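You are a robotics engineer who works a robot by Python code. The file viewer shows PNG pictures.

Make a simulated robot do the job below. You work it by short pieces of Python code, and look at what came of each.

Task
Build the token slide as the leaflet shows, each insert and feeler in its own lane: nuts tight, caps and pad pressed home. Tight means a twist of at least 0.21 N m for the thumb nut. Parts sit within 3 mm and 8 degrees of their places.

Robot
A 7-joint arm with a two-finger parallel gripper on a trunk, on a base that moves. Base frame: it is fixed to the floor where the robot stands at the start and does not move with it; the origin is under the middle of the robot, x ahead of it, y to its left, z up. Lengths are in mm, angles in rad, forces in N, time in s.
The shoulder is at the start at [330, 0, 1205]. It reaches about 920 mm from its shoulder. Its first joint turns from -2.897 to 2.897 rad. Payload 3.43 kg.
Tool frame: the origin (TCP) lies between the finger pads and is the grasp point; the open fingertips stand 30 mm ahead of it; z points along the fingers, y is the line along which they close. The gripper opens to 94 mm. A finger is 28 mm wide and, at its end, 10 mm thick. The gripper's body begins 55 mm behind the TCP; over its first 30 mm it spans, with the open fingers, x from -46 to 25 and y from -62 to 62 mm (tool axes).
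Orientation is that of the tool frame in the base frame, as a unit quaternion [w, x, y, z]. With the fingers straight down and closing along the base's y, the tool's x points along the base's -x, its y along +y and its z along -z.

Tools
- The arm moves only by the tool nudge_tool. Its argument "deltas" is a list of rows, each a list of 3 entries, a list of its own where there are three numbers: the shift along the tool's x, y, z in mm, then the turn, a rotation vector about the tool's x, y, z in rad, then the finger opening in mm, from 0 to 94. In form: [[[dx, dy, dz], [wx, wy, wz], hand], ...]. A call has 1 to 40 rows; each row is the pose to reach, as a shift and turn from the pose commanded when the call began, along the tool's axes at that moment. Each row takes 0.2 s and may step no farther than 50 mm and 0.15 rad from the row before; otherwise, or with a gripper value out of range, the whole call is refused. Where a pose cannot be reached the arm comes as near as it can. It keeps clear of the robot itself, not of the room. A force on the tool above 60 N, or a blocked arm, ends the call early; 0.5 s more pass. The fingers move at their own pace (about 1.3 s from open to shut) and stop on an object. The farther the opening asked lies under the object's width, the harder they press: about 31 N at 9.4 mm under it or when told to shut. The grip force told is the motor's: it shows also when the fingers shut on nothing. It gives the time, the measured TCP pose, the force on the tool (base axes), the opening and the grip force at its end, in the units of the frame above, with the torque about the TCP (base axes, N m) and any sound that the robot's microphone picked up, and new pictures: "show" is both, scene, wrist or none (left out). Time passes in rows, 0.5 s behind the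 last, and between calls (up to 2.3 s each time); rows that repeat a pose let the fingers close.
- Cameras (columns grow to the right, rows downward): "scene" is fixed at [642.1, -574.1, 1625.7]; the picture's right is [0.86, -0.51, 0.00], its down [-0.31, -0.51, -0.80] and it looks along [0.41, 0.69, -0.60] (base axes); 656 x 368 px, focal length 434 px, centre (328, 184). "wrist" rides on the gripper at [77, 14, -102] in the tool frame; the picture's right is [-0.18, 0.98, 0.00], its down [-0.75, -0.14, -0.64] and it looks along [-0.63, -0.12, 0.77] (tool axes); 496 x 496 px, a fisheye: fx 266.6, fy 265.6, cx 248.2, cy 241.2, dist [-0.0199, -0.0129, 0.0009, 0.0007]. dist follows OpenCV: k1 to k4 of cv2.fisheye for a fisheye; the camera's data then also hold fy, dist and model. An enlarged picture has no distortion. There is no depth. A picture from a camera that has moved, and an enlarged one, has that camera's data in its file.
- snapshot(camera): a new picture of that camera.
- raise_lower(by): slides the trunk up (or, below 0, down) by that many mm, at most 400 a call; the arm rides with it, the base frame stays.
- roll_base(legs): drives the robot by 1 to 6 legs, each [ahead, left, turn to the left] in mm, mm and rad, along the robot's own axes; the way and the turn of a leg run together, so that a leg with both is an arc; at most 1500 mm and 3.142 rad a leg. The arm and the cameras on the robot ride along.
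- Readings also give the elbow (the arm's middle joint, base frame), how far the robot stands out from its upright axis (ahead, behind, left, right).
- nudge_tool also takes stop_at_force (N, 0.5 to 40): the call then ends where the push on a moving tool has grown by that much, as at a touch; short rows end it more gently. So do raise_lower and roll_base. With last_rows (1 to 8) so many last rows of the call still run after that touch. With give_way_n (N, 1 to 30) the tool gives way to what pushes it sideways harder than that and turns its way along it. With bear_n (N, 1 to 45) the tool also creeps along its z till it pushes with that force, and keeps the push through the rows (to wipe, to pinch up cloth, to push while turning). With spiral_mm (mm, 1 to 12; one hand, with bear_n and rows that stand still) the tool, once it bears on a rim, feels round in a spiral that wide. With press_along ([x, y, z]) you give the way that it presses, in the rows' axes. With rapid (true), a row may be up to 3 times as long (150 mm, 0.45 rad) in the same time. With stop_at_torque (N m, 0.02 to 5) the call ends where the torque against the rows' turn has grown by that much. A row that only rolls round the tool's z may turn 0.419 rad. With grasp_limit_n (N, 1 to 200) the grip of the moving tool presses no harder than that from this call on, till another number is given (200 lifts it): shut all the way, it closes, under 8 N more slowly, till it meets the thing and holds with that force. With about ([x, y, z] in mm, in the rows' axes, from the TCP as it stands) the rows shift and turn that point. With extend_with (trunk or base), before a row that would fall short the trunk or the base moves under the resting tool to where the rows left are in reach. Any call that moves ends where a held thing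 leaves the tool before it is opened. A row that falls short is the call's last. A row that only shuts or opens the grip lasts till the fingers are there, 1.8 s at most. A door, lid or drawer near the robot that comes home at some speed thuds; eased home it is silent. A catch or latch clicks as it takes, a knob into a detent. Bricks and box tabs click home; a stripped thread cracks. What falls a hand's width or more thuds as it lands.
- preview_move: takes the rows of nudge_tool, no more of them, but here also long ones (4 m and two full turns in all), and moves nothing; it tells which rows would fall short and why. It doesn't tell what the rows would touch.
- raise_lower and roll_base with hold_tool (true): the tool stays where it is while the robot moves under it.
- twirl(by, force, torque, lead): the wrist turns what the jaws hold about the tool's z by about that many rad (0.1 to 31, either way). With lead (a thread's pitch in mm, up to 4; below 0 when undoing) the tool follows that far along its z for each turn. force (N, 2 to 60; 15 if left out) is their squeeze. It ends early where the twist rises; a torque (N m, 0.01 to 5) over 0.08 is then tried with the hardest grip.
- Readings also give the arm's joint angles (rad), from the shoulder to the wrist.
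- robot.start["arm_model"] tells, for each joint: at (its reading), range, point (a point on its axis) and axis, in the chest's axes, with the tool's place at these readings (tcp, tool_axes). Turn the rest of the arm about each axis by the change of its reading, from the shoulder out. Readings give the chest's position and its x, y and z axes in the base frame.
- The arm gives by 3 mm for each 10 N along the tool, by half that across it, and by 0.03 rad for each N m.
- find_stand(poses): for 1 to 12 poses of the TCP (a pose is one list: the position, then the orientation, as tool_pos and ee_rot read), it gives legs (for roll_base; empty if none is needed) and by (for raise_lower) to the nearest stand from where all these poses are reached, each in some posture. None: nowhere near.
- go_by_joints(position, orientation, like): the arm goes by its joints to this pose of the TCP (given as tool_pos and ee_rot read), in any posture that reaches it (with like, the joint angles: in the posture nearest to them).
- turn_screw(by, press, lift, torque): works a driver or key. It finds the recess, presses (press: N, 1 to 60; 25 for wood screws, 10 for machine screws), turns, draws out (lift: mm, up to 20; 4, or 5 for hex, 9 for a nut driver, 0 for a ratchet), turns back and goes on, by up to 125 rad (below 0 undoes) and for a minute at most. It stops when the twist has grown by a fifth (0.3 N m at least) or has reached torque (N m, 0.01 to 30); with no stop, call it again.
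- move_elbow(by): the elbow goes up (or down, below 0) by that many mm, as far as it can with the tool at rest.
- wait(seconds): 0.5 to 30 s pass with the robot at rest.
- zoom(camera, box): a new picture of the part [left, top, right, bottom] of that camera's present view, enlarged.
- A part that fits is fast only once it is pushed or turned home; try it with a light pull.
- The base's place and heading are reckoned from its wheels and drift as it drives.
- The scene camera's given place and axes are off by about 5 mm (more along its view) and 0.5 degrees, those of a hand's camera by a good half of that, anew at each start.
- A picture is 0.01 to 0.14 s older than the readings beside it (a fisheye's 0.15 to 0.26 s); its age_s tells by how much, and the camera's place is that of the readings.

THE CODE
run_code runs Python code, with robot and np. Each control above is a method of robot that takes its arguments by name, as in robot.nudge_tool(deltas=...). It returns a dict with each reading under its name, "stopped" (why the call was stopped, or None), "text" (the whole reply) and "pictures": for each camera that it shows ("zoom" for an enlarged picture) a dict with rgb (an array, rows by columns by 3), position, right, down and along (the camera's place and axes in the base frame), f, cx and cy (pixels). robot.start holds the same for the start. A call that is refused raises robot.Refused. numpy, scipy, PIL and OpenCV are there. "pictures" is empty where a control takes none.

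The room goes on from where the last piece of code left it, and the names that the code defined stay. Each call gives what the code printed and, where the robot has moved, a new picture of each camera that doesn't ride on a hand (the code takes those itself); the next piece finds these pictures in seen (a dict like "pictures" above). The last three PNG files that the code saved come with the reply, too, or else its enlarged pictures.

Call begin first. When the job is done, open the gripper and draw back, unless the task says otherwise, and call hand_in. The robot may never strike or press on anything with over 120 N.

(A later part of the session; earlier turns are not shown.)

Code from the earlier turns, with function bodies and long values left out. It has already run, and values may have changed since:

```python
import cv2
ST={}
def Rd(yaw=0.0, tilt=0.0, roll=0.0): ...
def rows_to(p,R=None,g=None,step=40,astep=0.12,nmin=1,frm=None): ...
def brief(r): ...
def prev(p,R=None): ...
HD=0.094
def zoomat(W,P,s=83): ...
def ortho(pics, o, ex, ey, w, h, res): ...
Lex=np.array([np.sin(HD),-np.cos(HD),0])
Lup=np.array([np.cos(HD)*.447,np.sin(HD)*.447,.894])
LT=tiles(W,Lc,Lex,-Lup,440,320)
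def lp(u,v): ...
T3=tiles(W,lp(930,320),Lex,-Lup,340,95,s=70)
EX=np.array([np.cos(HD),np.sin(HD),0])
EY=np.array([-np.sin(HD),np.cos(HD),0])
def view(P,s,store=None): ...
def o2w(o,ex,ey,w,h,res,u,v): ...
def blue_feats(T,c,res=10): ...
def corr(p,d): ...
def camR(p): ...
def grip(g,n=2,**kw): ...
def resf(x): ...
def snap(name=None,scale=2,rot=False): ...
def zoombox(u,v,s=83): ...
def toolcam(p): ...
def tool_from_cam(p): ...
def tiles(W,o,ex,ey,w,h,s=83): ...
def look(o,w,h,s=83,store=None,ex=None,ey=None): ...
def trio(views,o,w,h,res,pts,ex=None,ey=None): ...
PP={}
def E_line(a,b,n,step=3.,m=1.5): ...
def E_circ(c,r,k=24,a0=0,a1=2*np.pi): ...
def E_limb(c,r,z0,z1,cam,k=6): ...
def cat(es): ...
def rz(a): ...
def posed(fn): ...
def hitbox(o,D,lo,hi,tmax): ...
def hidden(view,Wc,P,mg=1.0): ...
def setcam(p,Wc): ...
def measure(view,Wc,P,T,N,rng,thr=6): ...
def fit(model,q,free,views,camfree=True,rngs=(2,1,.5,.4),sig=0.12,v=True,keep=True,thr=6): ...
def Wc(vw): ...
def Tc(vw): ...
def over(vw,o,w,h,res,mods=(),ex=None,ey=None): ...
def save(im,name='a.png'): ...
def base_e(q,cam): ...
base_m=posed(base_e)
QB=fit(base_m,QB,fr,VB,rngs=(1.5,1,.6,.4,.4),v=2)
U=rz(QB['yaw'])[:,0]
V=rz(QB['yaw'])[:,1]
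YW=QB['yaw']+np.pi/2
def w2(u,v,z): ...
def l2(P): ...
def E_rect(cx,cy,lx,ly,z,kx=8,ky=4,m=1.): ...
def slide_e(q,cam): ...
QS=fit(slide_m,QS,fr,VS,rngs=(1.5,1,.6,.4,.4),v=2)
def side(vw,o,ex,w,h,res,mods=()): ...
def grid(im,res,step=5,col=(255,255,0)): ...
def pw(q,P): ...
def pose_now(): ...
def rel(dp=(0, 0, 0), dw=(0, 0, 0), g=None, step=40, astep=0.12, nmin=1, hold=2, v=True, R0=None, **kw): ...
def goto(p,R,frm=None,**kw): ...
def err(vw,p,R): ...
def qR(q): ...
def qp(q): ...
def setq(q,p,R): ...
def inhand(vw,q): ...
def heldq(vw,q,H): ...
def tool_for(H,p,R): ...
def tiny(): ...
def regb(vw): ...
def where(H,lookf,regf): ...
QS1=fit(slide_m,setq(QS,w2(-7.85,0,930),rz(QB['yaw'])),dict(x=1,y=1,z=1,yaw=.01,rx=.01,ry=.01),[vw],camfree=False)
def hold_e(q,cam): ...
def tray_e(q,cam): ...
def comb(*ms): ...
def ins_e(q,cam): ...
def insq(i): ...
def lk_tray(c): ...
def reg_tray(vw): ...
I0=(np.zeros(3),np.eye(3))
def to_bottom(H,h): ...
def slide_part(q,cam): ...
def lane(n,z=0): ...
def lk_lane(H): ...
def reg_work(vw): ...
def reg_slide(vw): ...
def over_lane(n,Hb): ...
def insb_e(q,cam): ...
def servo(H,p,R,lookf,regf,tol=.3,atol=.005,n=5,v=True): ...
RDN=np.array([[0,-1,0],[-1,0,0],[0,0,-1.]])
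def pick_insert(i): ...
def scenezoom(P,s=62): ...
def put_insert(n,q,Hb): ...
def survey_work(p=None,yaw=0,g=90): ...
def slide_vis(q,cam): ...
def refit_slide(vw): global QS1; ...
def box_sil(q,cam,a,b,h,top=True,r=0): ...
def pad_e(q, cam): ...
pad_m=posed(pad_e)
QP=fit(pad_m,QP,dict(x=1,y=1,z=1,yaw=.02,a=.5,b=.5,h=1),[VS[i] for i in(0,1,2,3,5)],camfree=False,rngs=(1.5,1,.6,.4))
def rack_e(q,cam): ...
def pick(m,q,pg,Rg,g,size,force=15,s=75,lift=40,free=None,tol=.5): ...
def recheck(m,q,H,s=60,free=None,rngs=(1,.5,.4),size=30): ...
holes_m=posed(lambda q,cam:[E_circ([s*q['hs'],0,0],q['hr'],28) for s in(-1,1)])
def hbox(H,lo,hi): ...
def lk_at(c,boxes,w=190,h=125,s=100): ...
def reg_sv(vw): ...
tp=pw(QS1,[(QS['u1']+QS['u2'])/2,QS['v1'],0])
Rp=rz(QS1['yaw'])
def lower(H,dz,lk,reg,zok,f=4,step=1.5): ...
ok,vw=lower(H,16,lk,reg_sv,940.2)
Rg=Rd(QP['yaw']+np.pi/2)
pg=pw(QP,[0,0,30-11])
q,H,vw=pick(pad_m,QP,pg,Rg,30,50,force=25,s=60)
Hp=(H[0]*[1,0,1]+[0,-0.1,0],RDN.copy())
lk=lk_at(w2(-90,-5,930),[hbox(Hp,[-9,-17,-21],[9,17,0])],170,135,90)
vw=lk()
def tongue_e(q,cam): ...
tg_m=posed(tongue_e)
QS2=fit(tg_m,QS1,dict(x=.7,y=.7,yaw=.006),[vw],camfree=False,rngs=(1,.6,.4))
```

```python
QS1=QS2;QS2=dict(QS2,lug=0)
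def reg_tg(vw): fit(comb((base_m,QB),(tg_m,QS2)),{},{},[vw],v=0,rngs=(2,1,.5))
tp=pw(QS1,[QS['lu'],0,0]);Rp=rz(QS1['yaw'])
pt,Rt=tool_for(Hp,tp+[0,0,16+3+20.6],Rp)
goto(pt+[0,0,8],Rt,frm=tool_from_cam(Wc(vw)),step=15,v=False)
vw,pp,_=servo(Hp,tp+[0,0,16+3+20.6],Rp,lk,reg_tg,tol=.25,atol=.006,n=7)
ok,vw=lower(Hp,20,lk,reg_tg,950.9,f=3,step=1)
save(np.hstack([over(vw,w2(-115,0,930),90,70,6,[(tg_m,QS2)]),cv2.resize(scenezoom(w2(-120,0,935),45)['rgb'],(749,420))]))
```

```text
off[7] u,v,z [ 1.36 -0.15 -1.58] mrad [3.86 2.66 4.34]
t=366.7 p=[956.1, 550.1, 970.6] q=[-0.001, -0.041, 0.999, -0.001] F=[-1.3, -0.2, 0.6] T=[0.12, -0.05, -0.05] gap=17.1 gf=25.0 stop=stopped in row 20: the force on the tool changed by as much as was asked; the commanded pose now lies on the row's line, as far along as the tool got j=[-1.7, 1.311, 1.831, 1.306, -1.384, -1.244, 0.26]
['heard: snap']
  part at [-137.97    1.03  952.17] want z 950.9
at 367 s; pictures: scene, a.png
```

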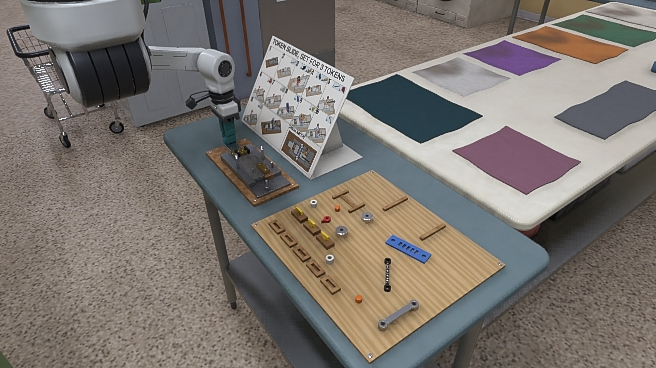

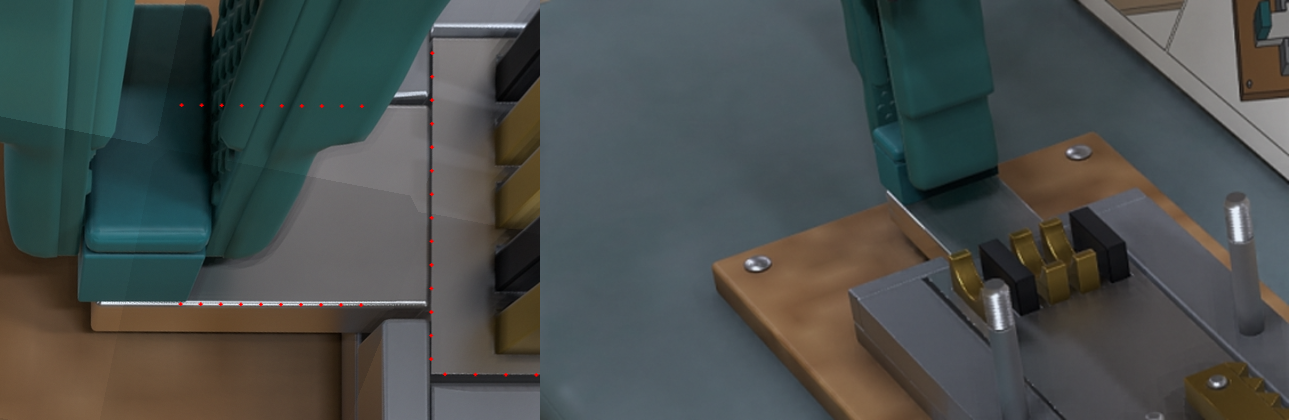

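```python
for k in range(3):
    r=rel([0,0,-.8],step=.4,hold=3);vw=lk();fit(base_m,QB,{},[vw],v=0);p0,R0=tool_from_cam(Wc(vw));print('  pad',l2(p0+R0@Hp[0]))
    qq=fit(tg_m,QS2,dict(x=.5,y=.5,z=1,yaw=.006,ry=.03),[vw],camfree=False,rngs=(1,.6,.4))
    if r['mean force'][2]>6.5:break
vw['T']=[zoomat(vw['W'],tp-17*V,40)]
save(grid(side(vw,tp-17*V,U,40,30,16),16,1))
```

```text
t=367.9 p=[956.1, 550.3, 970.4] q=[0.0, -0.042, 0.999, -0.002] F=[-1.24, -2.8, 4.56] T=[-0.01, -0.07, -0.04] gap=17.1 gf=25.2 stop=None j=[-1.7, 1.309, 1.829, 1.3, -1.388, -1.246, 0.265]
  pad [-138.12    0.84  952.14]
n=48 med=0.032 in=1.00 | x=964.97(0.1) y=420.68(0.2) z=930.39(0.2) yaw=-1.4816(0.002) ry=-0.0079(0.005)
t=369.0 p=[956.1, 550.2, 970.5] q=[0.0, -0.042, 0.999, 0.0] F=[-1.11, -0.55, 5.11] T=[0.02, -0.01, -0.03] gap=17.1 gf=24.7 stop=None j=[-1.7, 1.311, 1.829, 1.304, -1.384, -1.246, 0.262]
  pad [-137.92    0.98  951.94]
n=48 med=0.018 in=1.00 | x=964.92(0.1) y=420.61(0.2) z=930.17(0.2) yaw=-1.4824(0.002) ry=-0.0061(0.005)
t=370.1 p=[956.1, 550.4, 970.3] q=[0.0, -0.043, 0.999, -0.002] F=[-2.83, -3.06, 7.61] T=[-0.08, -0.01, 0.0] gap=17.1 gf=24.6 stop=None j=[-1.698, 1.309, 1.827, 1.299, -1.388, -1.248, 0.265]
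  pad [-138.01    0.98  951.62]
n=48 med=0.029 in=1.00 | x=965.03(0.1) y=420.65(0.2) z=930.39(0.2) yaw=-1.4815(0.002) ry=-0.0095(0.005)
at 370 s; pictures: scene, a.png
```

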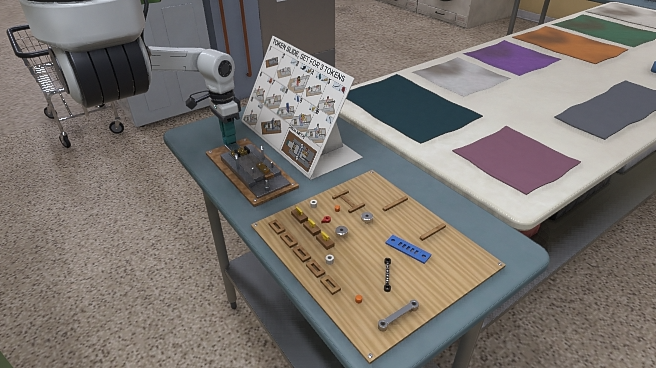

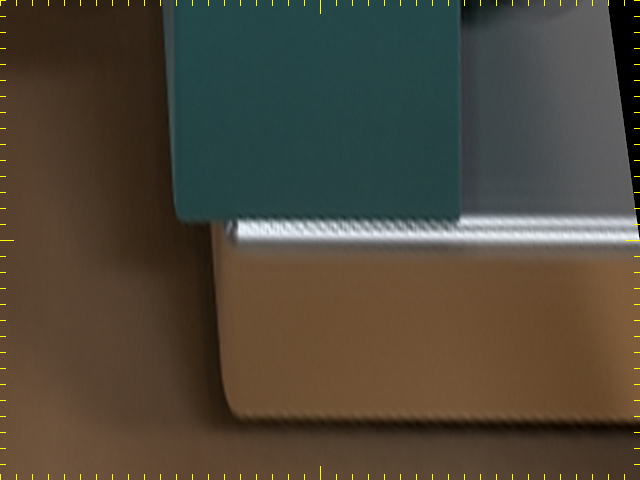

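```python
r=rel([0,0,2.2],step=.8,hold=3)
save(np.hstack([ortho(LT,lp(512,990),Lex,-Lup,22,22,24),ortho(LT,lp(657,755),Lex,-Lup,18,22,24),ortho(T3,lp(697,412),Lex,-Lup,22,22,24)]))
```

```text
t=371.4 p=[956.2, 550.3, 970.5] q=[0.0, -0.042, 0.999, -0.002] F=[-2.34, -2.56, 3.44] T=[0.03, -0.01, -0.03] gap=17.1 gf=24.4 stop=None j=[-1.7, 1.309, 1.827, 1.302, -1.386, -1.248, 0.264]
at 371 s; pictures: scene, a.png
```

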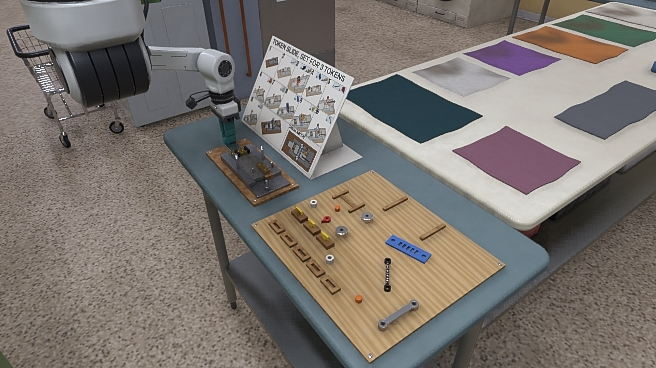

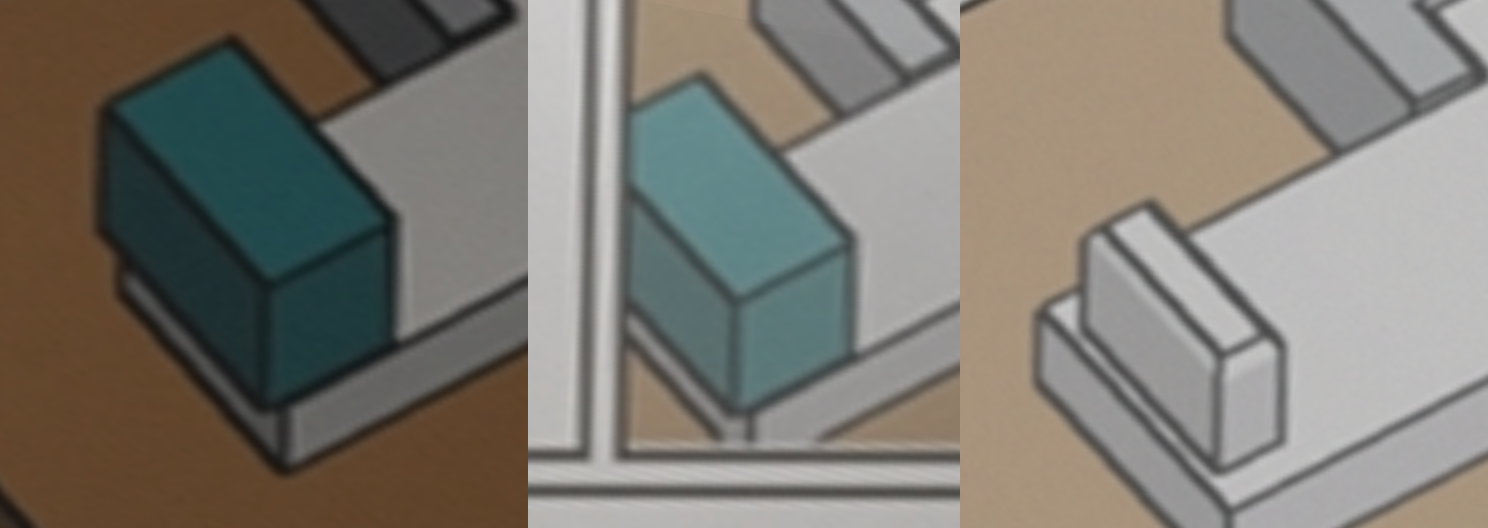

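```python
rel([0,0,1.0],hold=1,v=False)
r=grip(30,2);print(brief(r))
rel([0,0,30],step=8,hold=1,v=False)
QS1['lug']=0
def padviews():
    L=[]
    for p,yaw,tl in [(w2(-110,0,1010),0,0),(w2(-120,60,1020),0,0),(w2(-125,-20,1010),0,.6)]:
        goto(p,Rd(YW+yaw,tl),g=80,hold=4,v=False);vw=look(w2(-95,0,930),150,125,80,L)
    return L
VD=padviews()
for vw in VD: fit(base_m,QB,{},[vw],v=2,rngs=(4,3,2,1,.5))
QS2=fit(tg_m,QS2,dict(x=.7,y=.7,yaw=.006,z=.5,ry=.005),VD[:2],camfree=False,rngs=(1,.6,.4));print(l2(qp(QS2)),QS2['yaw']-QB['yaw'])
qq=fit(pad_m,setq(QP,pw(QS2,[QS['lu'],0,21.3]),rz(QS2['yaw'])),dict(x=1,y=1,z=1,yaw=.02),VD[:2],camfree=False,rngs=(1.5,1,.6,.4));print(l2(qp(qq)))
vw=VD[2];T_=vw['T'];vw['T']=[zoomat(vw['W'],tp-17*V,30)]
save(np.hstack([grid(side(vw,pw(QS2,[QS['lu'],-17,5]),U,40,40,14),14,1),over(VD[0],qp(qq),56,56,10,[(pad_m,qq)])]));vw['T']=T_
```

```text
t=372.9 p=[954.8, 551.8, 970.8] q=[0.0, -0.042, 0.999, -0.002] F=[-0.3, -0.88, 0.08] T=[-0.01, -0.03, 0.01] gap=30.3 gf=0.0 stop=None j=[-1.7, 1.309, 1.827, 1.3, -1.384, -1.248, 0.265]
n=95 med=0.058 in=0.75 | 
  cam [ 0.06 -0.2  -1.38  0.99 -0.12  1.31]
n=245 med=0.063 in=0.82 | 
  cam [ 0.38 -0.93  1.16 -0.43  0.65  1.98]
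n=157 med=0.125 in=0.58 | 
  cam [ 0.45 -1.57  0.38 -0.6   0.13 -3.33]
n=109 med=0.075 in=0.74 | x=964.77(0.04) y=420.81(0.03) yaw=-1.4863(0.0005) z=930.13(0.2) ry=-0.0009(0.002)
[ -8.23  -0.15 930.13] -0.010969419755471277
n=84 med=0.033 in=0.98 | x=953.51(0.04) y=550.08(0.02) z=952.09(0.1) yaw=-1.4824(0.002)
[-137.99    0.95  952.09]
at 378 s; pictures: scene, a.png
```

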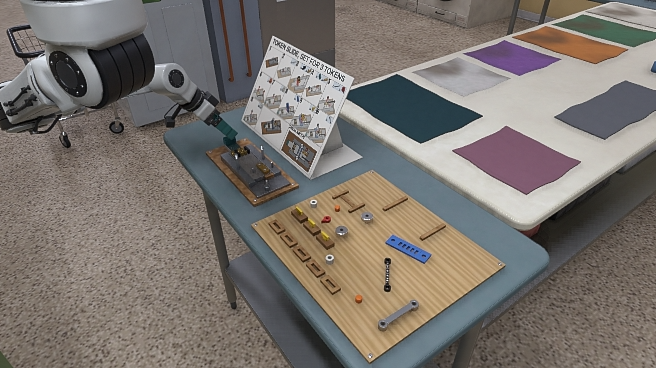

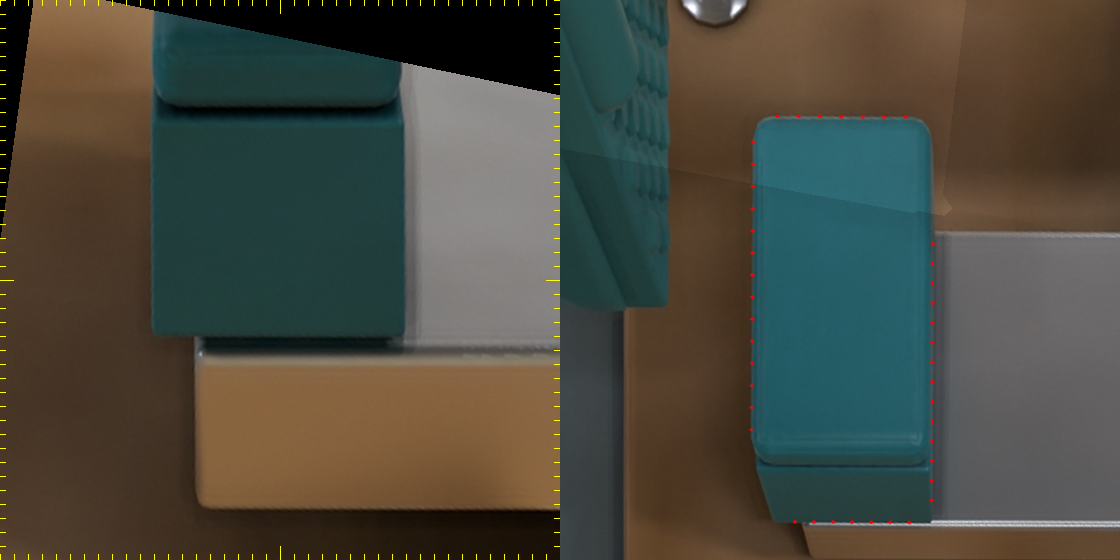

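```python
Rt=Rd(YW,0,0.204);cp=w2(-139,1,952.1);pt=cp-Rt@[0,47,30]
print(l2(pt),l2(pt+Rt@[0,-57,30]),l2(pt+Rt@[0,-47,30]))
goto(pt+[0,0,70],Rt,g=94,hold=0,v=False)
goto(pt+[0,0,18],Rt,step=20,v=False)
lk=lk_at(w2(-70,-5,930),[],190,135,100)
def regb2(vw): fit(base_m,QB,{},[vw],v=0,rngs=(3,2,1,.5))
vw,pp,_=servo(I0,pt+[0,0,14],Rt,lk,regb2,tol=.7,atol=.01,n=3,v=2)
vw,pp,_=servo(I0,pt+[0,0,4],Rt,lk,regb2,tol=.7,atol=.01,n=2,v=2)
save(np.hstack([cv2.resize(vw['W']['rgb'],(560,560)),cv2.resize(scenezoom(w2(-90,0,945),60)['rgb'],(998,560))]))
```

```text
[-86.9    1.   971.96] [-37.16   1.   931.03] [-46.95   1.   933.06]
  off[0] u,v,z [-1.71 -0.08 -2.4 ] mrad [-1.18  2.8   1.02]
  off[1] u,v,z [ 0.06 -0.32 -0.51] mrad [-1.29  1.71  0.52]
  off[0] u,v,z [  0.06  -0.31 -10.51] mrad [-1.32  1.63  0.47]
  off[1] u,v,z [-0.09  1.11 -0.05] mrad [-0.7   1.56  0.66]
  off[2] u,v,z [ 0.12 -1.05 -0.03] mrad [-0.72  1.57  1.56]
at 385 s; pictures: scene, a.png
```

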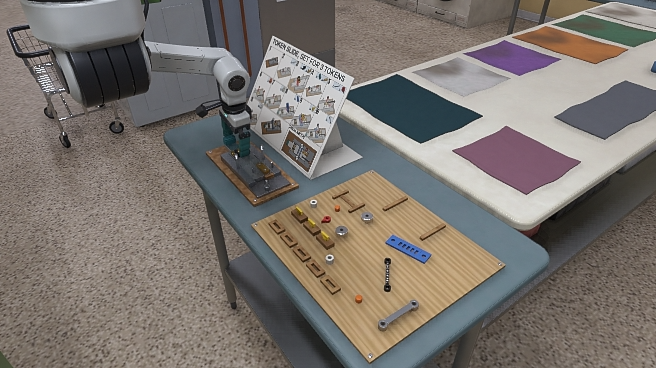

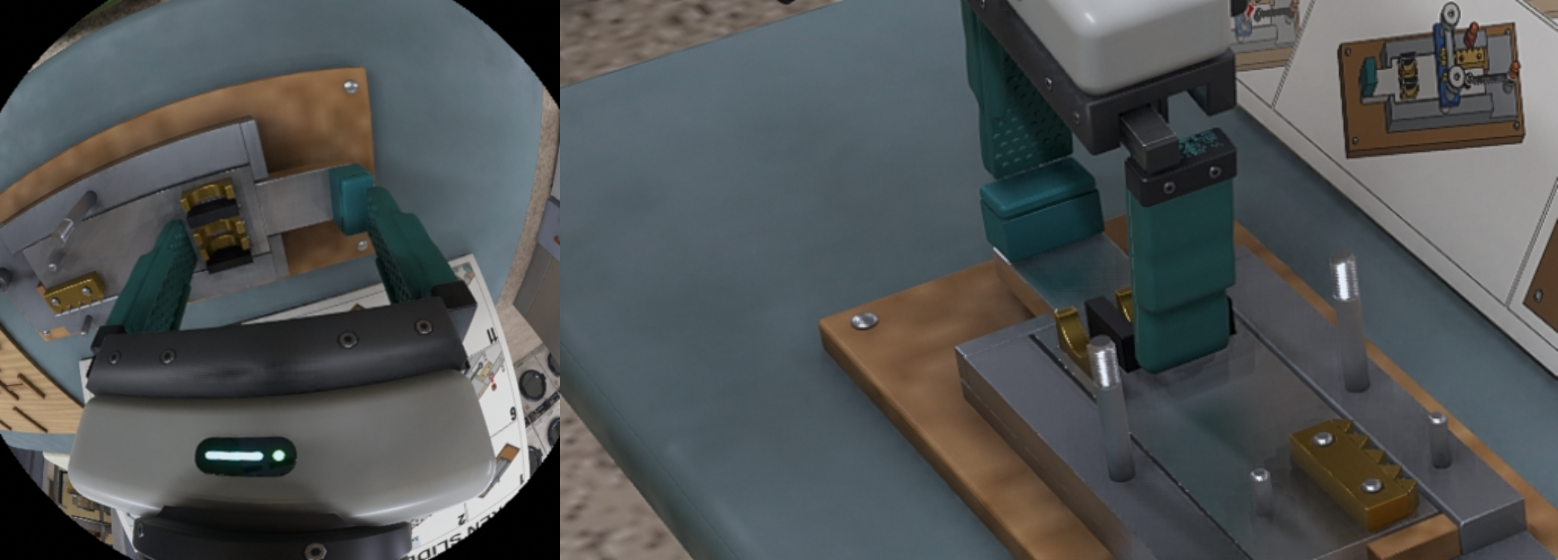

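```python
tot=0
for d in (6,3,3,3,2,2):
    r=rel([0,0,-d],step=1,hold=3,v=False);tot+=d
    F=np.array(r['mean force']);Tq=np.array(r['ft_torque']);Tv=Tq@V
    # pad at -52 mm, hold at +49 mm along u
    Fp=(Tv*1000+F[2]*49+ (F@U)*30)/101
    print(tot,'F u,v,z',np.array([F@U,F@V,F[2]]),'Tv',round(Tv,2),'pad share',round(Fp,1),r['finger_gap'],r['stopped'])
    if F[2]>38 or r['stopped']:break
Z=scenezoom(w2(-90,0,945),60)
rel([0,0,tot],step=2,hold=1)
rel([0,0,40],step=10,hold=1,v=False)
save(Z['rgb'])
```

```text
6 F u,v,z [-0.15 -0.22  4.49] Tv 0.22 pad share 4.3 94.1 None
9 F u,v,z [ 0.09 -1.56 12.61] Tv 0.2 pad share 8.1 94.1 None
12 F u,v,z [-0.02 -1.97 17.37] Tv 0.15 pad share 9.9 94.1 None
15 F u,v,z [ 0.83 -2.9  26.51] Tv 0.11 pad share 14.2 94.1 None
17 F u,v,z [ 0.5  -5.11 30.05] Tv 0.1 pad share 15.7 94.1 None
19 F u,v,z [ 0.23 -5.59 34.59] Tv 0.05 pad share 17.4 94.1 None
t=396.1 p=[961.1, 500.3, 977.2] q=[-0.003, -0.047, 0.994, 0.101] F=[0.5, -0.1, 0.3] T=[-0.03, -0.01, 0.02] gap=94.1 gf=0.0 stop=None j=[-1.693, 1.346, 1.878, 1.599, -1.115, -1.281, -0.122]
at 397 s; pictures: scene, a.png
```

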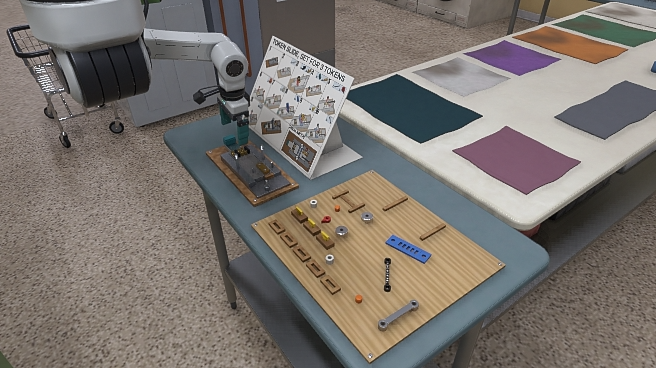

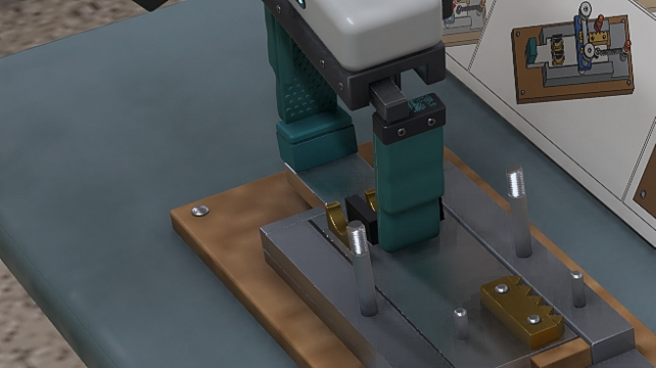

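```python
VD=padviews()
for vw in VD: fit(base_m,QB,{},[vw],v=0,rngs=(4,3,2,1,.5))
QS2=fit(tg_m,QS2,dict(x=.7,y=.7,yaw=.006,z=.5,ry=.005),VD[:2],camfree=False,rngs=(1,.6,.4));print(l2(qp(QS2)),QS2['yaw']-QB['yaw'])
qq=fit(pad_m,setq(QP,pw(QS2,[QS['lu'],0,21.3]),rz(QS2['yaw'])),dict(x=1,y=1,z=1,yaw=.02),VD[:2],camfree=False,rngs=(1.5,1,.6,.4));print(l2(qp(qq)))
vw=VD[2];T_=vw['T'];vw['T']=[zoomat(vw['W'],tp-17*V,30)]
save(grid(side(vw,pw(QS2,[QS['lu'],-17,5]),U,40,40,14),14,1));vw['T']=T_
```

```text
n=109 med=0.069 in=0.74 | x=964.74(0.04) y=420.79(0.03) yaw=-1.4869(0.0006) z=930.18(0.2) ry=-0.0009(0.002)
[ -8.22  -0.18 930.18] -0.011524973705418162
n=84 med=0.045 in=0.94 | x=953.67(0.05) y=550.09(0.02) z=951.73(0.1) yaw=-1.4832(0.002)
[-137.98    1.11  951.73]
at 402 s; pictures: scene, a.png
```

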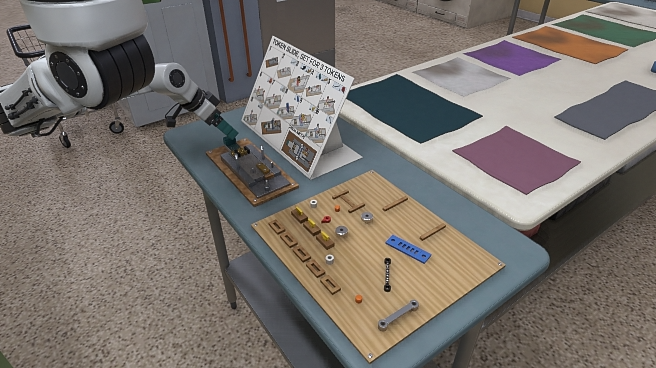

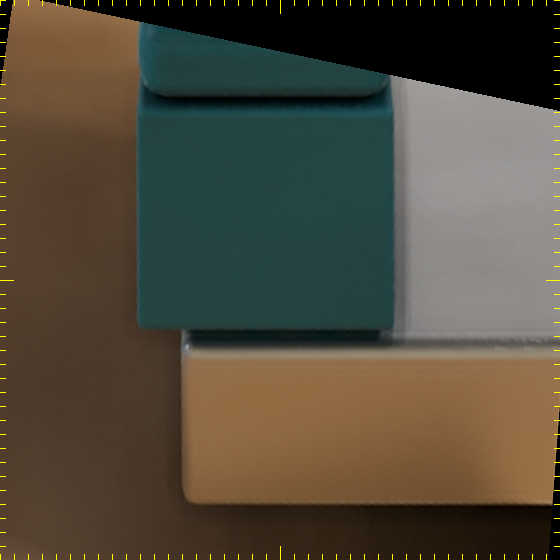

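```python
vw=survey_work(w2(20,20,1050));QS1['pins']='3';refit_slide(vw)
vw=survey_work(w2(60,-10,1030),1.57);refit_slide(vw)
print('pin3',l2(pw(QS1,[QS['u3'],QS['v3'],0])))
VQ=[];QC=np.array([1035,-140,915.])
goto([1030,100,1060],Rd(HD+.6),g=94,hold=0,v=False)
for p,yaw in [([1050,-120,1020],0),([1100,-170,1030],0),([1030,-150,1010],1.2),([1040,-130,1010],-1.3),([1040,-140,1020],-2.9)]:
    goto(p,Rd(HD+yaw),hold=3,v=False);print(ST['elbow'],len(look(QC,170,150,75,VQ)['T']))
ims=[ortho(c['T'],QC,-EY,-EX,170,150,3) for c in VQ];ims.append(ims[0]*0)
save(np.vstack([np.hstack(ims[i:i+3]) for i in range(0,6,3)]))
```

```text
n=309 med=0.049 in=0.89 | 
n=114 med=0.049 in=0.83 | x=964.91(0.02) y=420.69(0.02) yaw=-1.4843(0.0003)
slide [ -8.1   -0.03 930.2 ] -0.009
n=287 med=0.048 in=0.90 | 
Traceback (most recent call last):
  File "code46", line 20, in refit_slide
    QS1=fit(slv_m,QS1,dict(x=.7,y=.7,yaw=.008),[vw],camfree=False,rngs=(1,.6,.4));print('slide',l2(qp(QS1)),round(QS1['yaw']-QB['yaw'],4))
  File "code23", line 71, in fit
    M=[measure(vw,w,*model(qq,c),rng,thr) for vw,w,c in zip(views,Ws,cams)]
                     ~~~~~^^^^^^
  File "code23", line 22, in f
    P,T,N=cat(fn(q,R.T@(cam-t)));return P@R.T+t,T@R.T,N@R.T
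              ~~^^^^^^^^^^^^^^^
  File "code46", line 13, in slide_vis
    for n in q.get('pins','123'):
             ~~~~~^^^^^^^^^^^^^^
TypeError: 'float' object is not iterable
at 407 s; pictures: scene, 2279_zoom.png, 2280_zoom.png, 2281_zoom.png
```

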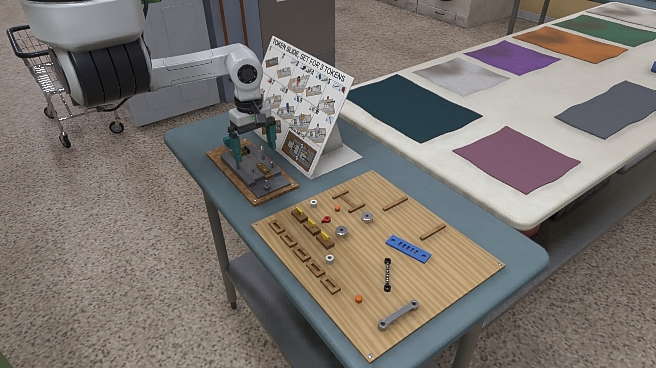

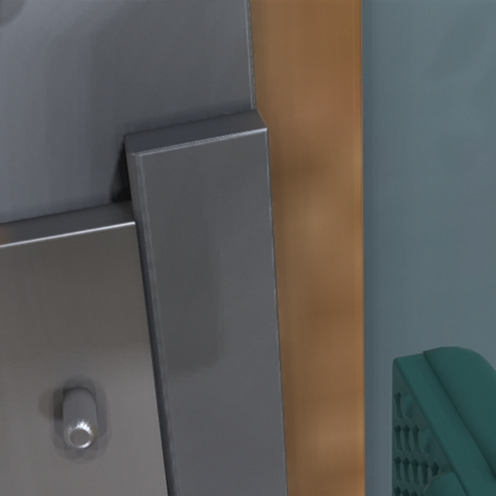

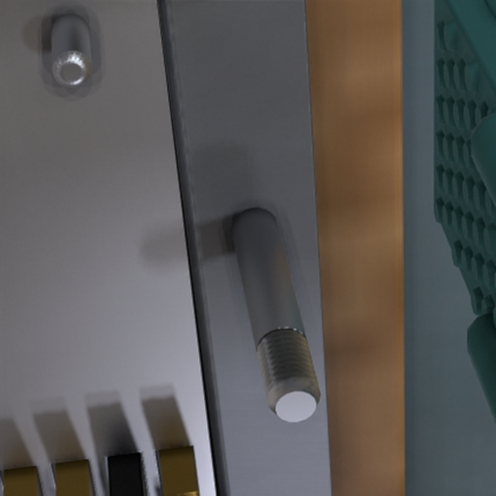

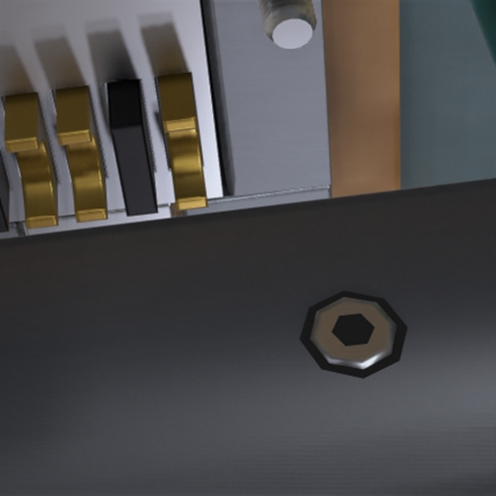

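```python
QS1['pins']=['3'];refit_slide(vw)
print('pin3',l2(pw(QS1,[QS['u3'],QS['v3'],0])))
VQ=[];QC=np.array([1035,-140,915.])
goto([1030,100,1060],Rd(HD+.6),g=94,hold=0,v=False)
for p,yaw in [([1050,-120,1020],0),([1100,-170,1030],0),([1030,-150,1010],1.2),([1040,-130,1010],-1.3),([1040,-140,1020],-2.9)]:
    goto(p,Rd(HD+yaw),hold=3,v=False);print(ST['elbow'],len(look(QC,170,150,75,VQ)['T']))
ims=[ortho(c['T'],QC,-EY,-EX,170,150,3) for c in VQ];ims.append(ims[0]*0)
save(np.vstack([np.hstack(ims[i:i+3]) for i in range(0,6,3)]))
```

```text
n=84 med=0.027 in=0.92 | x=964.85(0.02) y=420.65(0.03) yaw=-1.4823(0.0005)
slide [ -8.07  -0.09 930.2 ] -0.0069
pin3 [ 41.72 -14.43 930.2 ]
[974.0, 210.8, 1235.9] 16
[993.4, 147.3, 1254.0] 12
[954.5, 174.9, 1192.6] 16
[992.7, 195.9, 1280.6] 12
[1008.3, 174.7, 1321.9] 12
at 424 s; pictures: scene, a.png
```

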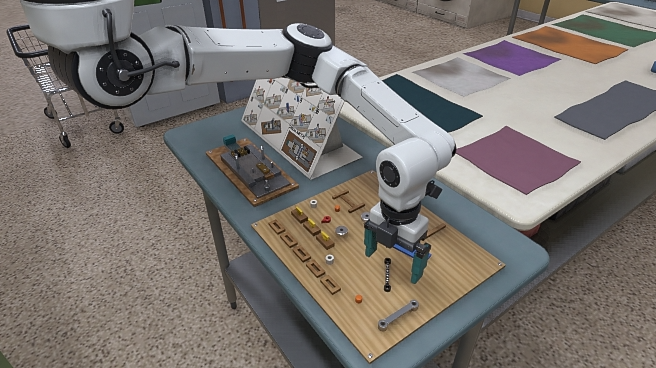

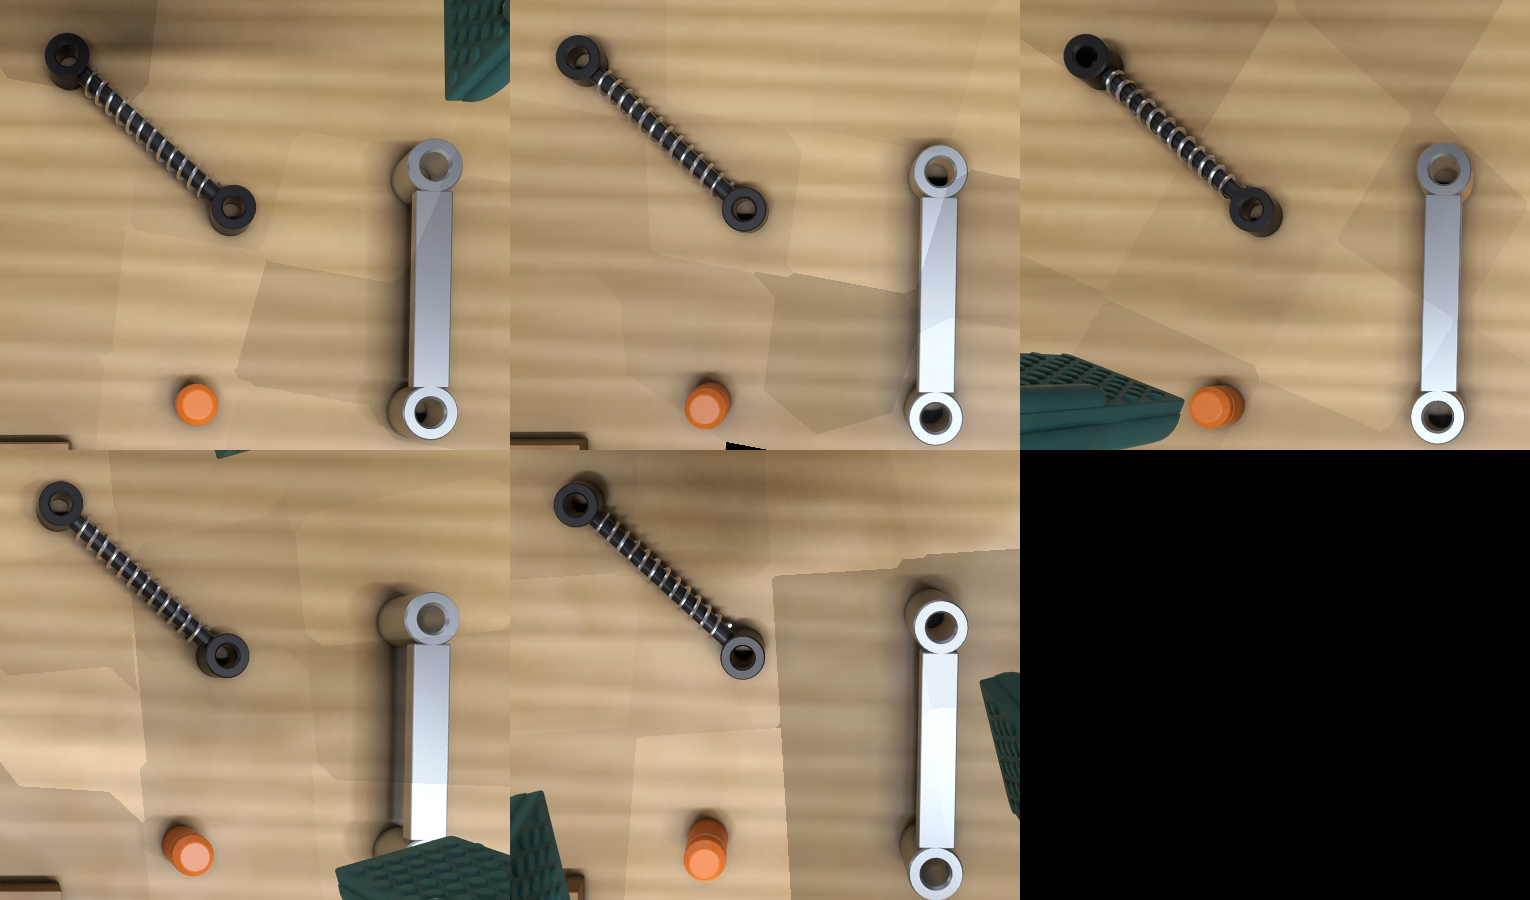

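```python
pp=dict(e1={0:(67,54),1:(68,57),2:(66,55),3:(61,53),4:(65,55)},e2={0:(233,207),1:(235,210),2:(232,209),3:(227,205),4:(232,207)},
l1={0:(435,165),1:(431,171),2:(423,169),3:(432,168),4:(431,177)},l2_={0:(431,413),1:(426,418),2:(417,417),4:(426,424)},cap={0:(197,405),1:(196,409),2:(189,408),3:(195,406),4:(194,414)})
for k,v in pp.items():
    PP[k],e=trio(VQ,QC,170,150,3,v);print(k,PP[k],e)
def cyl_sil(c,r,h,cam,k=24,bot=True):
    # top circle, limbs and the near part of the foot
    e=[E_circ(c,r,k)]
    return e
def spring_e(q,cam):
    e=[]
    for s in(-1,1):
        c=np.array([s*q['d']/2,0,0]);e.append(E_circ(c,q['ro'],24));e.append(E_circ(c,q['ri'],16))
        if q.get('foot',1):
            ph=np.arctan2(cam[1],cam[0]-c[0]);e.append(E_circ(c-[0,0,q['h']],q['ro'],8,ph-1,ph+1))
    return e
def link_e(q,cam):
    e=[]
    for s in(-1,1):
        c=np.array([s*q['d']/2,0,0]);e.append(E_circ(c,q['ro'],24));e.append(E_circ(c,q['ri'],16))
        if q.get('foot',1):
            ph=np.arctan2(cam[1],cam[0]-c[0]);e.append(E_circ(c-[0,0,q['h']],q['ro'],8,ph-1,ph+1))
        e.append(E_line([-30,s*q['b'],q['zb']],[30,s*q['b'],q['zb']],[0,s,0],16))
    return e
def cap_e(q,cam):
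    ph=np.arctan2(cam[1],cam[0]);e=[E_circ([0,0,0],q['rt'],20),E_circ([0,0,-q['c']],q['ro'],12,ph+np.pi-1.4,ph+np.pi+1.4),E_circ([0,0,-q['h']],q['ro'],12,ph-1.3,ph+1.3)]
    return e
spring_m=posed(spring_e);link_m=posed(link_e);cap_m=posed(cap_e)
def mid(a,b,**kw): c=(a+b)/2;d=b-a;return dict(x=c[0],y=c[1],z=c[2],yaw=np.arctan2(d[1],d[0]),rx=0,ry=0,d=np.linalg.norm(d),**kw)
def multi(parts):
    def f(q,cam): return cat([m({k[len(n)+1:]:v for k,v in q.items() if k.startswith(n+'_')},cam) for n,m in parts])
    return f
def fitmulti(parts,views,**kw):
    q={};fr={}
    for n,m,qq,f in parts:
        q.update({n+'_'+k:v for k,v in qq.items()});fr.update({n+'_'+k:v for k,v in f.items()})
    q=fit(multi([(n,m) for n,m,_,_ in parts]),q,fr,views,**kw)
    return [{k[len(n)+1:]:v for k,v in q.items() if k.startswith(n+'_')} for n,_,_,_ in parts]
Qsp=mid(PP['e1'],PP['e2'],ro=7.3,ri=3.9,h=8);Qlk=mid(PP['l2_'],PP['l1'],ro=8.8,ri=5.3,h=14,b=5.9,zb=0)
Qc1=dict(x=PP['cap'][0],y=PP['cap'][1],z=PP['cap'][2],yaw=0,rx=0,ry=0,rt=5,ro=7,c=1.5,h=14)
P3=dict(x=1,y=1,z=1)
Qsp,Qlk,Qc1=fitmulti([('s',spring_m,Qsp,dict(P3,yaw=.02,d=1,ro=.4,ri=.4,h=2)),('l',link_m,Qlk,dict(P3,yaw=.02,d=1,ro=.4,ri=.4,h=2,b=.4,zb=.5)),('c',cap_m,Qc1,dict(P3,rt=.4,ro=.4,c=1,h=2))],VQ,rngs=(1.5,1,.7,.4,.4),v=2)
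vw=VQ[3];ms=[(spring_m,Qsp),(link_m,Qlk),(cap_m,Qc1)]
save(np.vstack([np.hstack([over(vw,qp(Qsp),100,24,12,ms,ex=qR(Qsp)[:,0],ey=-qR(Qsp)[:,1]),over(vw,qp(Qc1),24,24,12,ms)]),np.hstack([over(vw,qp(Qlk),100,30,12,ms,ex=qR(Qlk)[:,0],ey=-qR(Qlk)[:,1]),over(VQ[4],qp(Qc1),24,30,12,ms)])]))
```

```text
e1 [1085.69  -71.62  913.98] [0.85, 0.93, 0.21, 1.19, 0.54]
e2 [1039.99 -131.95  913.57] [0.77, 1.13, 0.55, 1.26, 0.4]
l1 [1057.91 -195.43  919.21] [0.89, 0.88, 0.93, 1.42, 0.48]
l2_ [ 977.48 -201.32  921.  ] [0.45, 0.52, 1.08, 0.69]
cap [ 972.82 -125.92  917.75] [0.61, 0.92, 0.7, 1.23, 0.52]
Traceback (most recent call last):
  File "code65", line 39, in <module>
    Qsp=mid(PP['e1'],PP['e2'],ro=7.3,ri=3.9,h=8);Qlk=mid(PP['l2_'],PP['l1'],ro=8.8,ri=5.3,h=14,b=5.9,zb=0)
                                                     ~~~^^^^^^^^^^^^^^^^^^^^^^^^^^^^^^^^^^^^^^^^^^^^^^^^^^
TypeError: mid() got multiple values for argument 'b'
at 424 s; pictures: none, as the robot has not moved
```

```python
def mid(A,B,**kw): c=(A+B)/2;d=B-A;return dict(x=c[0],y=c[1],z=c[2],yaw=np.arctan2(d[1],d[0]),rx=0,ry=0,d=np.linalg.norm(d),**kw)
Qsp=mid(PP['e1'],PP['e2'],ro=7.3,ri=3.9,h=7);Qlk=mid(PP['l2_'],PP['l1'],ro=8.8,ri=5.3,h=13,b=5.9,zb=0)
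Qc1=dict(x=PP['cap'][0],y=PP['cap'][1],z=PP['cap'][2]+1,yaw=0,rx=0,ry=0,rt=5,ro=7,c=1.5,h=12)
P3=dict(x=1,y=1,z=1)
Qsp,Qlk,Qc1=fitmulti([('s',spring_m,Qsp,dict(P3,yaw=.02,d=1,ro=.4,ri=.4,h=2)),('l',link_m,Qlk,dict(P3,yaw=.02,d=1,ro=.4,ri=.4,h=2,b=.4,zb=.5)),('c',cap_m,Qc1,dict(P3,rt=.4,ro=.4,c=1,h=2))],VQ,rngs=(1.5,1,.7,.4,.4),v=2)
vw=VQ[3];ms=[(spring_m,Qsp),(link_m,Qlk),(cap_m,Qc1)]
save(np.vstack([np.hstack([over(vw,qp(Qsp),100,24,12,ms,ex=qR(Qsp)[:,0],ey=-qR(Qsp)[:,1]),over(vw,qp(Qc1),24,24,12,ms)]),np.hstack([over(vw,qp(Qlk),100,30,12,ms,ex=qR(Qlk)[:,0],ey=-qR(Qlk)[:,1]),over(VQ[4],qp(Qc1),24,30,12,ms)])]))
```

```text
n=1271 med=0.034 in=0.95 | s_x=1062.75(0.2) s_y=-101.73(0.2) s_z=914.17(0.4) s_yaw=-2.2188(0.0005) s_d=75.43(0.2) s_ro=7.50(0.02) s_ri=3.60(0.01) s_h=7.98(0.07) l_x=1017.55(0.2) l_y=-198.19(0.2) l_z=919.86(0.4) l_yaw=0.0729(0.0005) l_d=80.47(0.2) l_ro=8.53(0.02) l_ri=5.37(0.02) l_h=15.17(0.08) l_b=5.64(0.02) l_zb=-0.28(0.04) c_x=973.00(0.2) c_y=-125.57(0.2) c_z=918.77(0.4) c_rt=4.70(0.02) c_ro=6.94(0.03) c_c=1.96(0.09) c_h=12.70(0.1)
  cam [ 0.34 -0.42 -0.18  0.17  0.25  2.73]
  cam [ 0.51  0.29  0.03 -0.23  0.16  1.44]
  cam [-0.65 -0.3   0.01 -0.36  1.43 -3.44]
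  cam [-0.82  0.84  0.43 -0.82 -0.57  1.44]
  cam [-0.39 -0.37 -0.1  -1.45  0.12  1.78]
at 424 s; pictures: a.png
```

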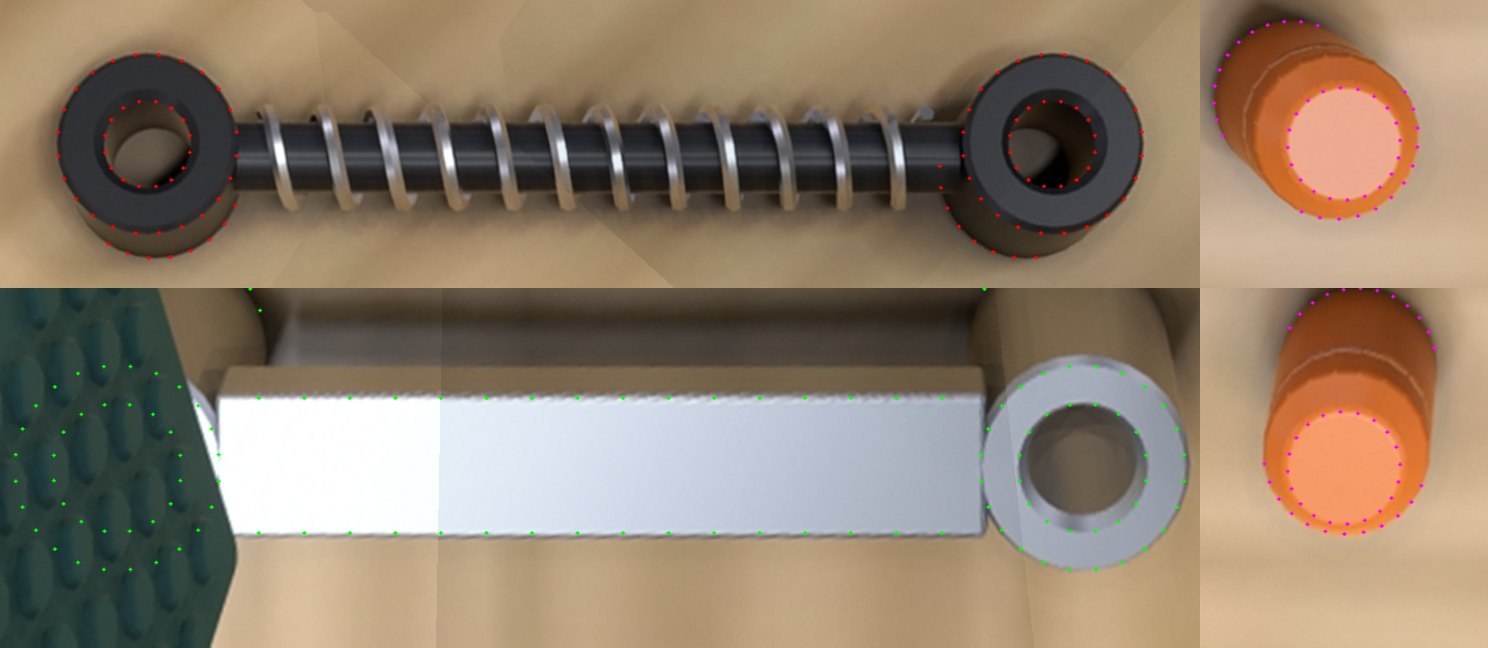

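```python
Rg=Rd(Qsp['yaw']+np.pi);pg=pw(Qsp,[0,0,30-6.6])
goto([1050,-110,1020],Rd(-1),g=24,hold=0,v=False)
goto(pg+[0,0,60],Rg,hold=0,v=False)
def pick(m,q,pg,Rg,g,size,force=15,s=75,lift=40,free=None,tol=.5,extra=(),rs=None):
    lookf=lambda: look(qp(q)-[0,0,3],size,size,s)
    regf=lambda vw: fit(comb((m,q),*extra),{},{},[vw],v=0,rngs=(2,1,.5))
    goto(pg+[0,0,14],Rg,g=g,step=25,v=False)
    vw=lookf();regf(vw);f=err(vw,pg,Rg)
    goto(pg+[0,0,4],Rg,frm=f,step=4,v=False)
    vw,p0,R0=servo(I0,pg+[0,0,4],Rg,lookf,regf,tol=tol,atol=.008,n=3)
    r=rel([0,0,pg[2]-p0[2]],R0=R0,step=1,v=False,stop_at_force=6)
    vw=lookf();regf(vw);err(vw,pg,Rg);H0=inhand(vw,q)
    r=grip(0,3,grasp_limit_n=force);print(brief(r))
    r=rel([0,0,10],step=3.5,hold=2,v=False)
    r=rel([0,0,lift-10],hold=2,v=False);print('F',r['mean force'],'gap',r['finger_gap'])
    return recheck(m,q,H0,min(s,70),dict(x=.7,y=.7,z=.3,yaw=.02,rx=.005,ry=.005) if free is None else free,rngs=(1.5,.8,.4),size=size if rs is None else rs)
q,H,vw=pick(spring_m,Qsp,pg,Rg,24,90,force=25,s=85,rs=(95,20),free=dict(x=.7,y=.7,z=.3,yaw=.02,rx=.03,ry=.01))
save(over(vw,qp(q),110,40,10,[(spring_m,q)],ex=qR(q)[:,0],ey=-qR(q)[:,1]))
```

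```text
to go u,v,z [  0.75  -0.81 -13.38] mrad [-3.43 -2.68  5.82]
  off[0] u,v,z [ 0.25  0.3  -0.03] mrad [ 5.55  5.23 -4.18]
to go u,v,z [ 0.85 -0.15  0.3 ] mrad [ 5.39  4.42 -4.93]
t=436.9 p=[1064.9, -101.1, 939.3] q=[-0.003, -0.447, 0.895, -0.001] F=[0.17, 0.22, 0.91] T=[0.02, -0.01, 0.01] gap=6.9 gf=27.1 stop=None j=[-0.433, 0.977, 1.611, 1.562, -0.97, -1.525, -2.07]
F [-0.64, 0.28, 0.63] gap 6.9
n=48 med=0.020 in=1.00 | x=1062.93(0.4) y=-100.48(0.3) z=956.20(0.2) yaw=-2.2181(0.01) rx=0.0032(0.01) ry=-0.0022(0.006)
in hand [ 0.27 -0.45 23.  ] moved [-0.3   0.04 -0.1 ]
at 439 s; pictures: scene, a.png
```

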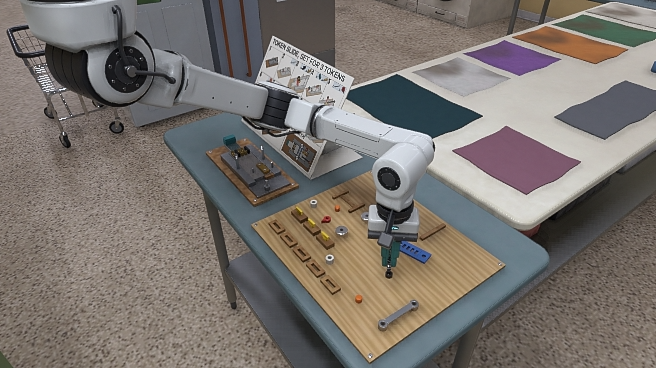

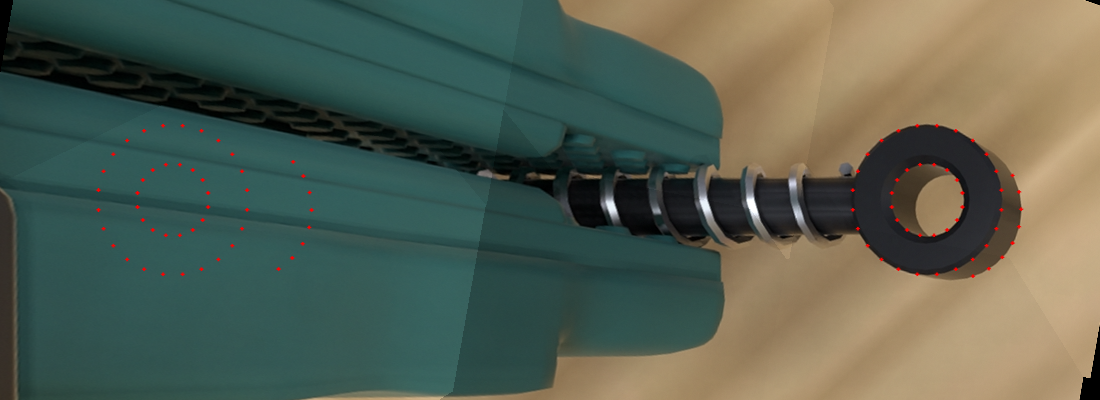

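```python
en=H[0]+H[1]@[q['d']/2,0,0];print('near eye',en,H[1])
c=np.array([en[0]-q['d']/2,-0.1,H[0][2]]);ax=en-c;ax[2]=0;ax/=np.linalg.norm(ax);zz=np.array([0,0,-1.])
Hs=(c,np.stack([ax,np.cross(zz,ax),zz],1));print(Hs)
A=pw(QS1,[QS['u3'],QS['v3'],0]);B=w2(QB['qu'],QB['qv'],930.2);tp=(A+B)/2;Rp=rz(np.arctan2(*(B-A)[1::-1]));print(l2(tp),np.linalg.norm(A-B))
hv=tp+[0,0,17.2+2.5+8]
pt,Rt=tool_for(Hs,hv,Rp)
rel([0,0,60],hold=0,v=False)
goto([1000,150,1050],Rt,hold=0,v=False)
goto([pt[0],pt[1],1045],Rt,hold=0,v=False)
goto(pt+[0,0,12],Rt,step=20,v=False)
lk=lk_at(w2(70,-5,925),[hbox(Hs,[-46,-7.5,-8],[46,7.5,0])],170,145,100)
vw,pp,_=servo(Hs,hv,Rp,lk,regb2,tol=.3,atol=.005,n=7,v=2)
print(ST['joint angles'],ST['elbow'])
save(over(vw,w2(80,-5,935),130,90,7,[(base_m,QB),(spring_m,heldq(vw,q,Hs))]))
```

```text
near eye [37.98 -0.22 23.21] [[ 1.    0.01  0.01]
 [ 0.01 -1.    0.  ]
 [ 0.01 -0.   -1.  ]]
(array([ 0.27, -0.1 , 23.  ]), array([[ 1., -0.,  0.],
       [-0., -1.,  0.],
       [ 0., -0., -1.]]))
[ 79.6  -14.26 930.2 ] 75.76734676047509
  off[0] u,v,z [ -0.06  -0.5  -12.06] mrad [0.74 2.76 1.67]
  off[1] u,v,z [ 0.61 -1.26  0.67] mrad [-0.53  2.53  2.07]
  off[2] u,v,z [-0.07  0.53  0.15] mrad [0.61 3.11 1.71]
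  off[3] u,v,z [ 0.27 -0.07 -0.01] mrad [0.35 3.13 1.74]
[-1.726, 1.101, 1.785, 1.922, -1.056, -1.534, -1.908] [630.4, 440.1, 1220.8]
at 448 s; pictures: scene, a.png
```

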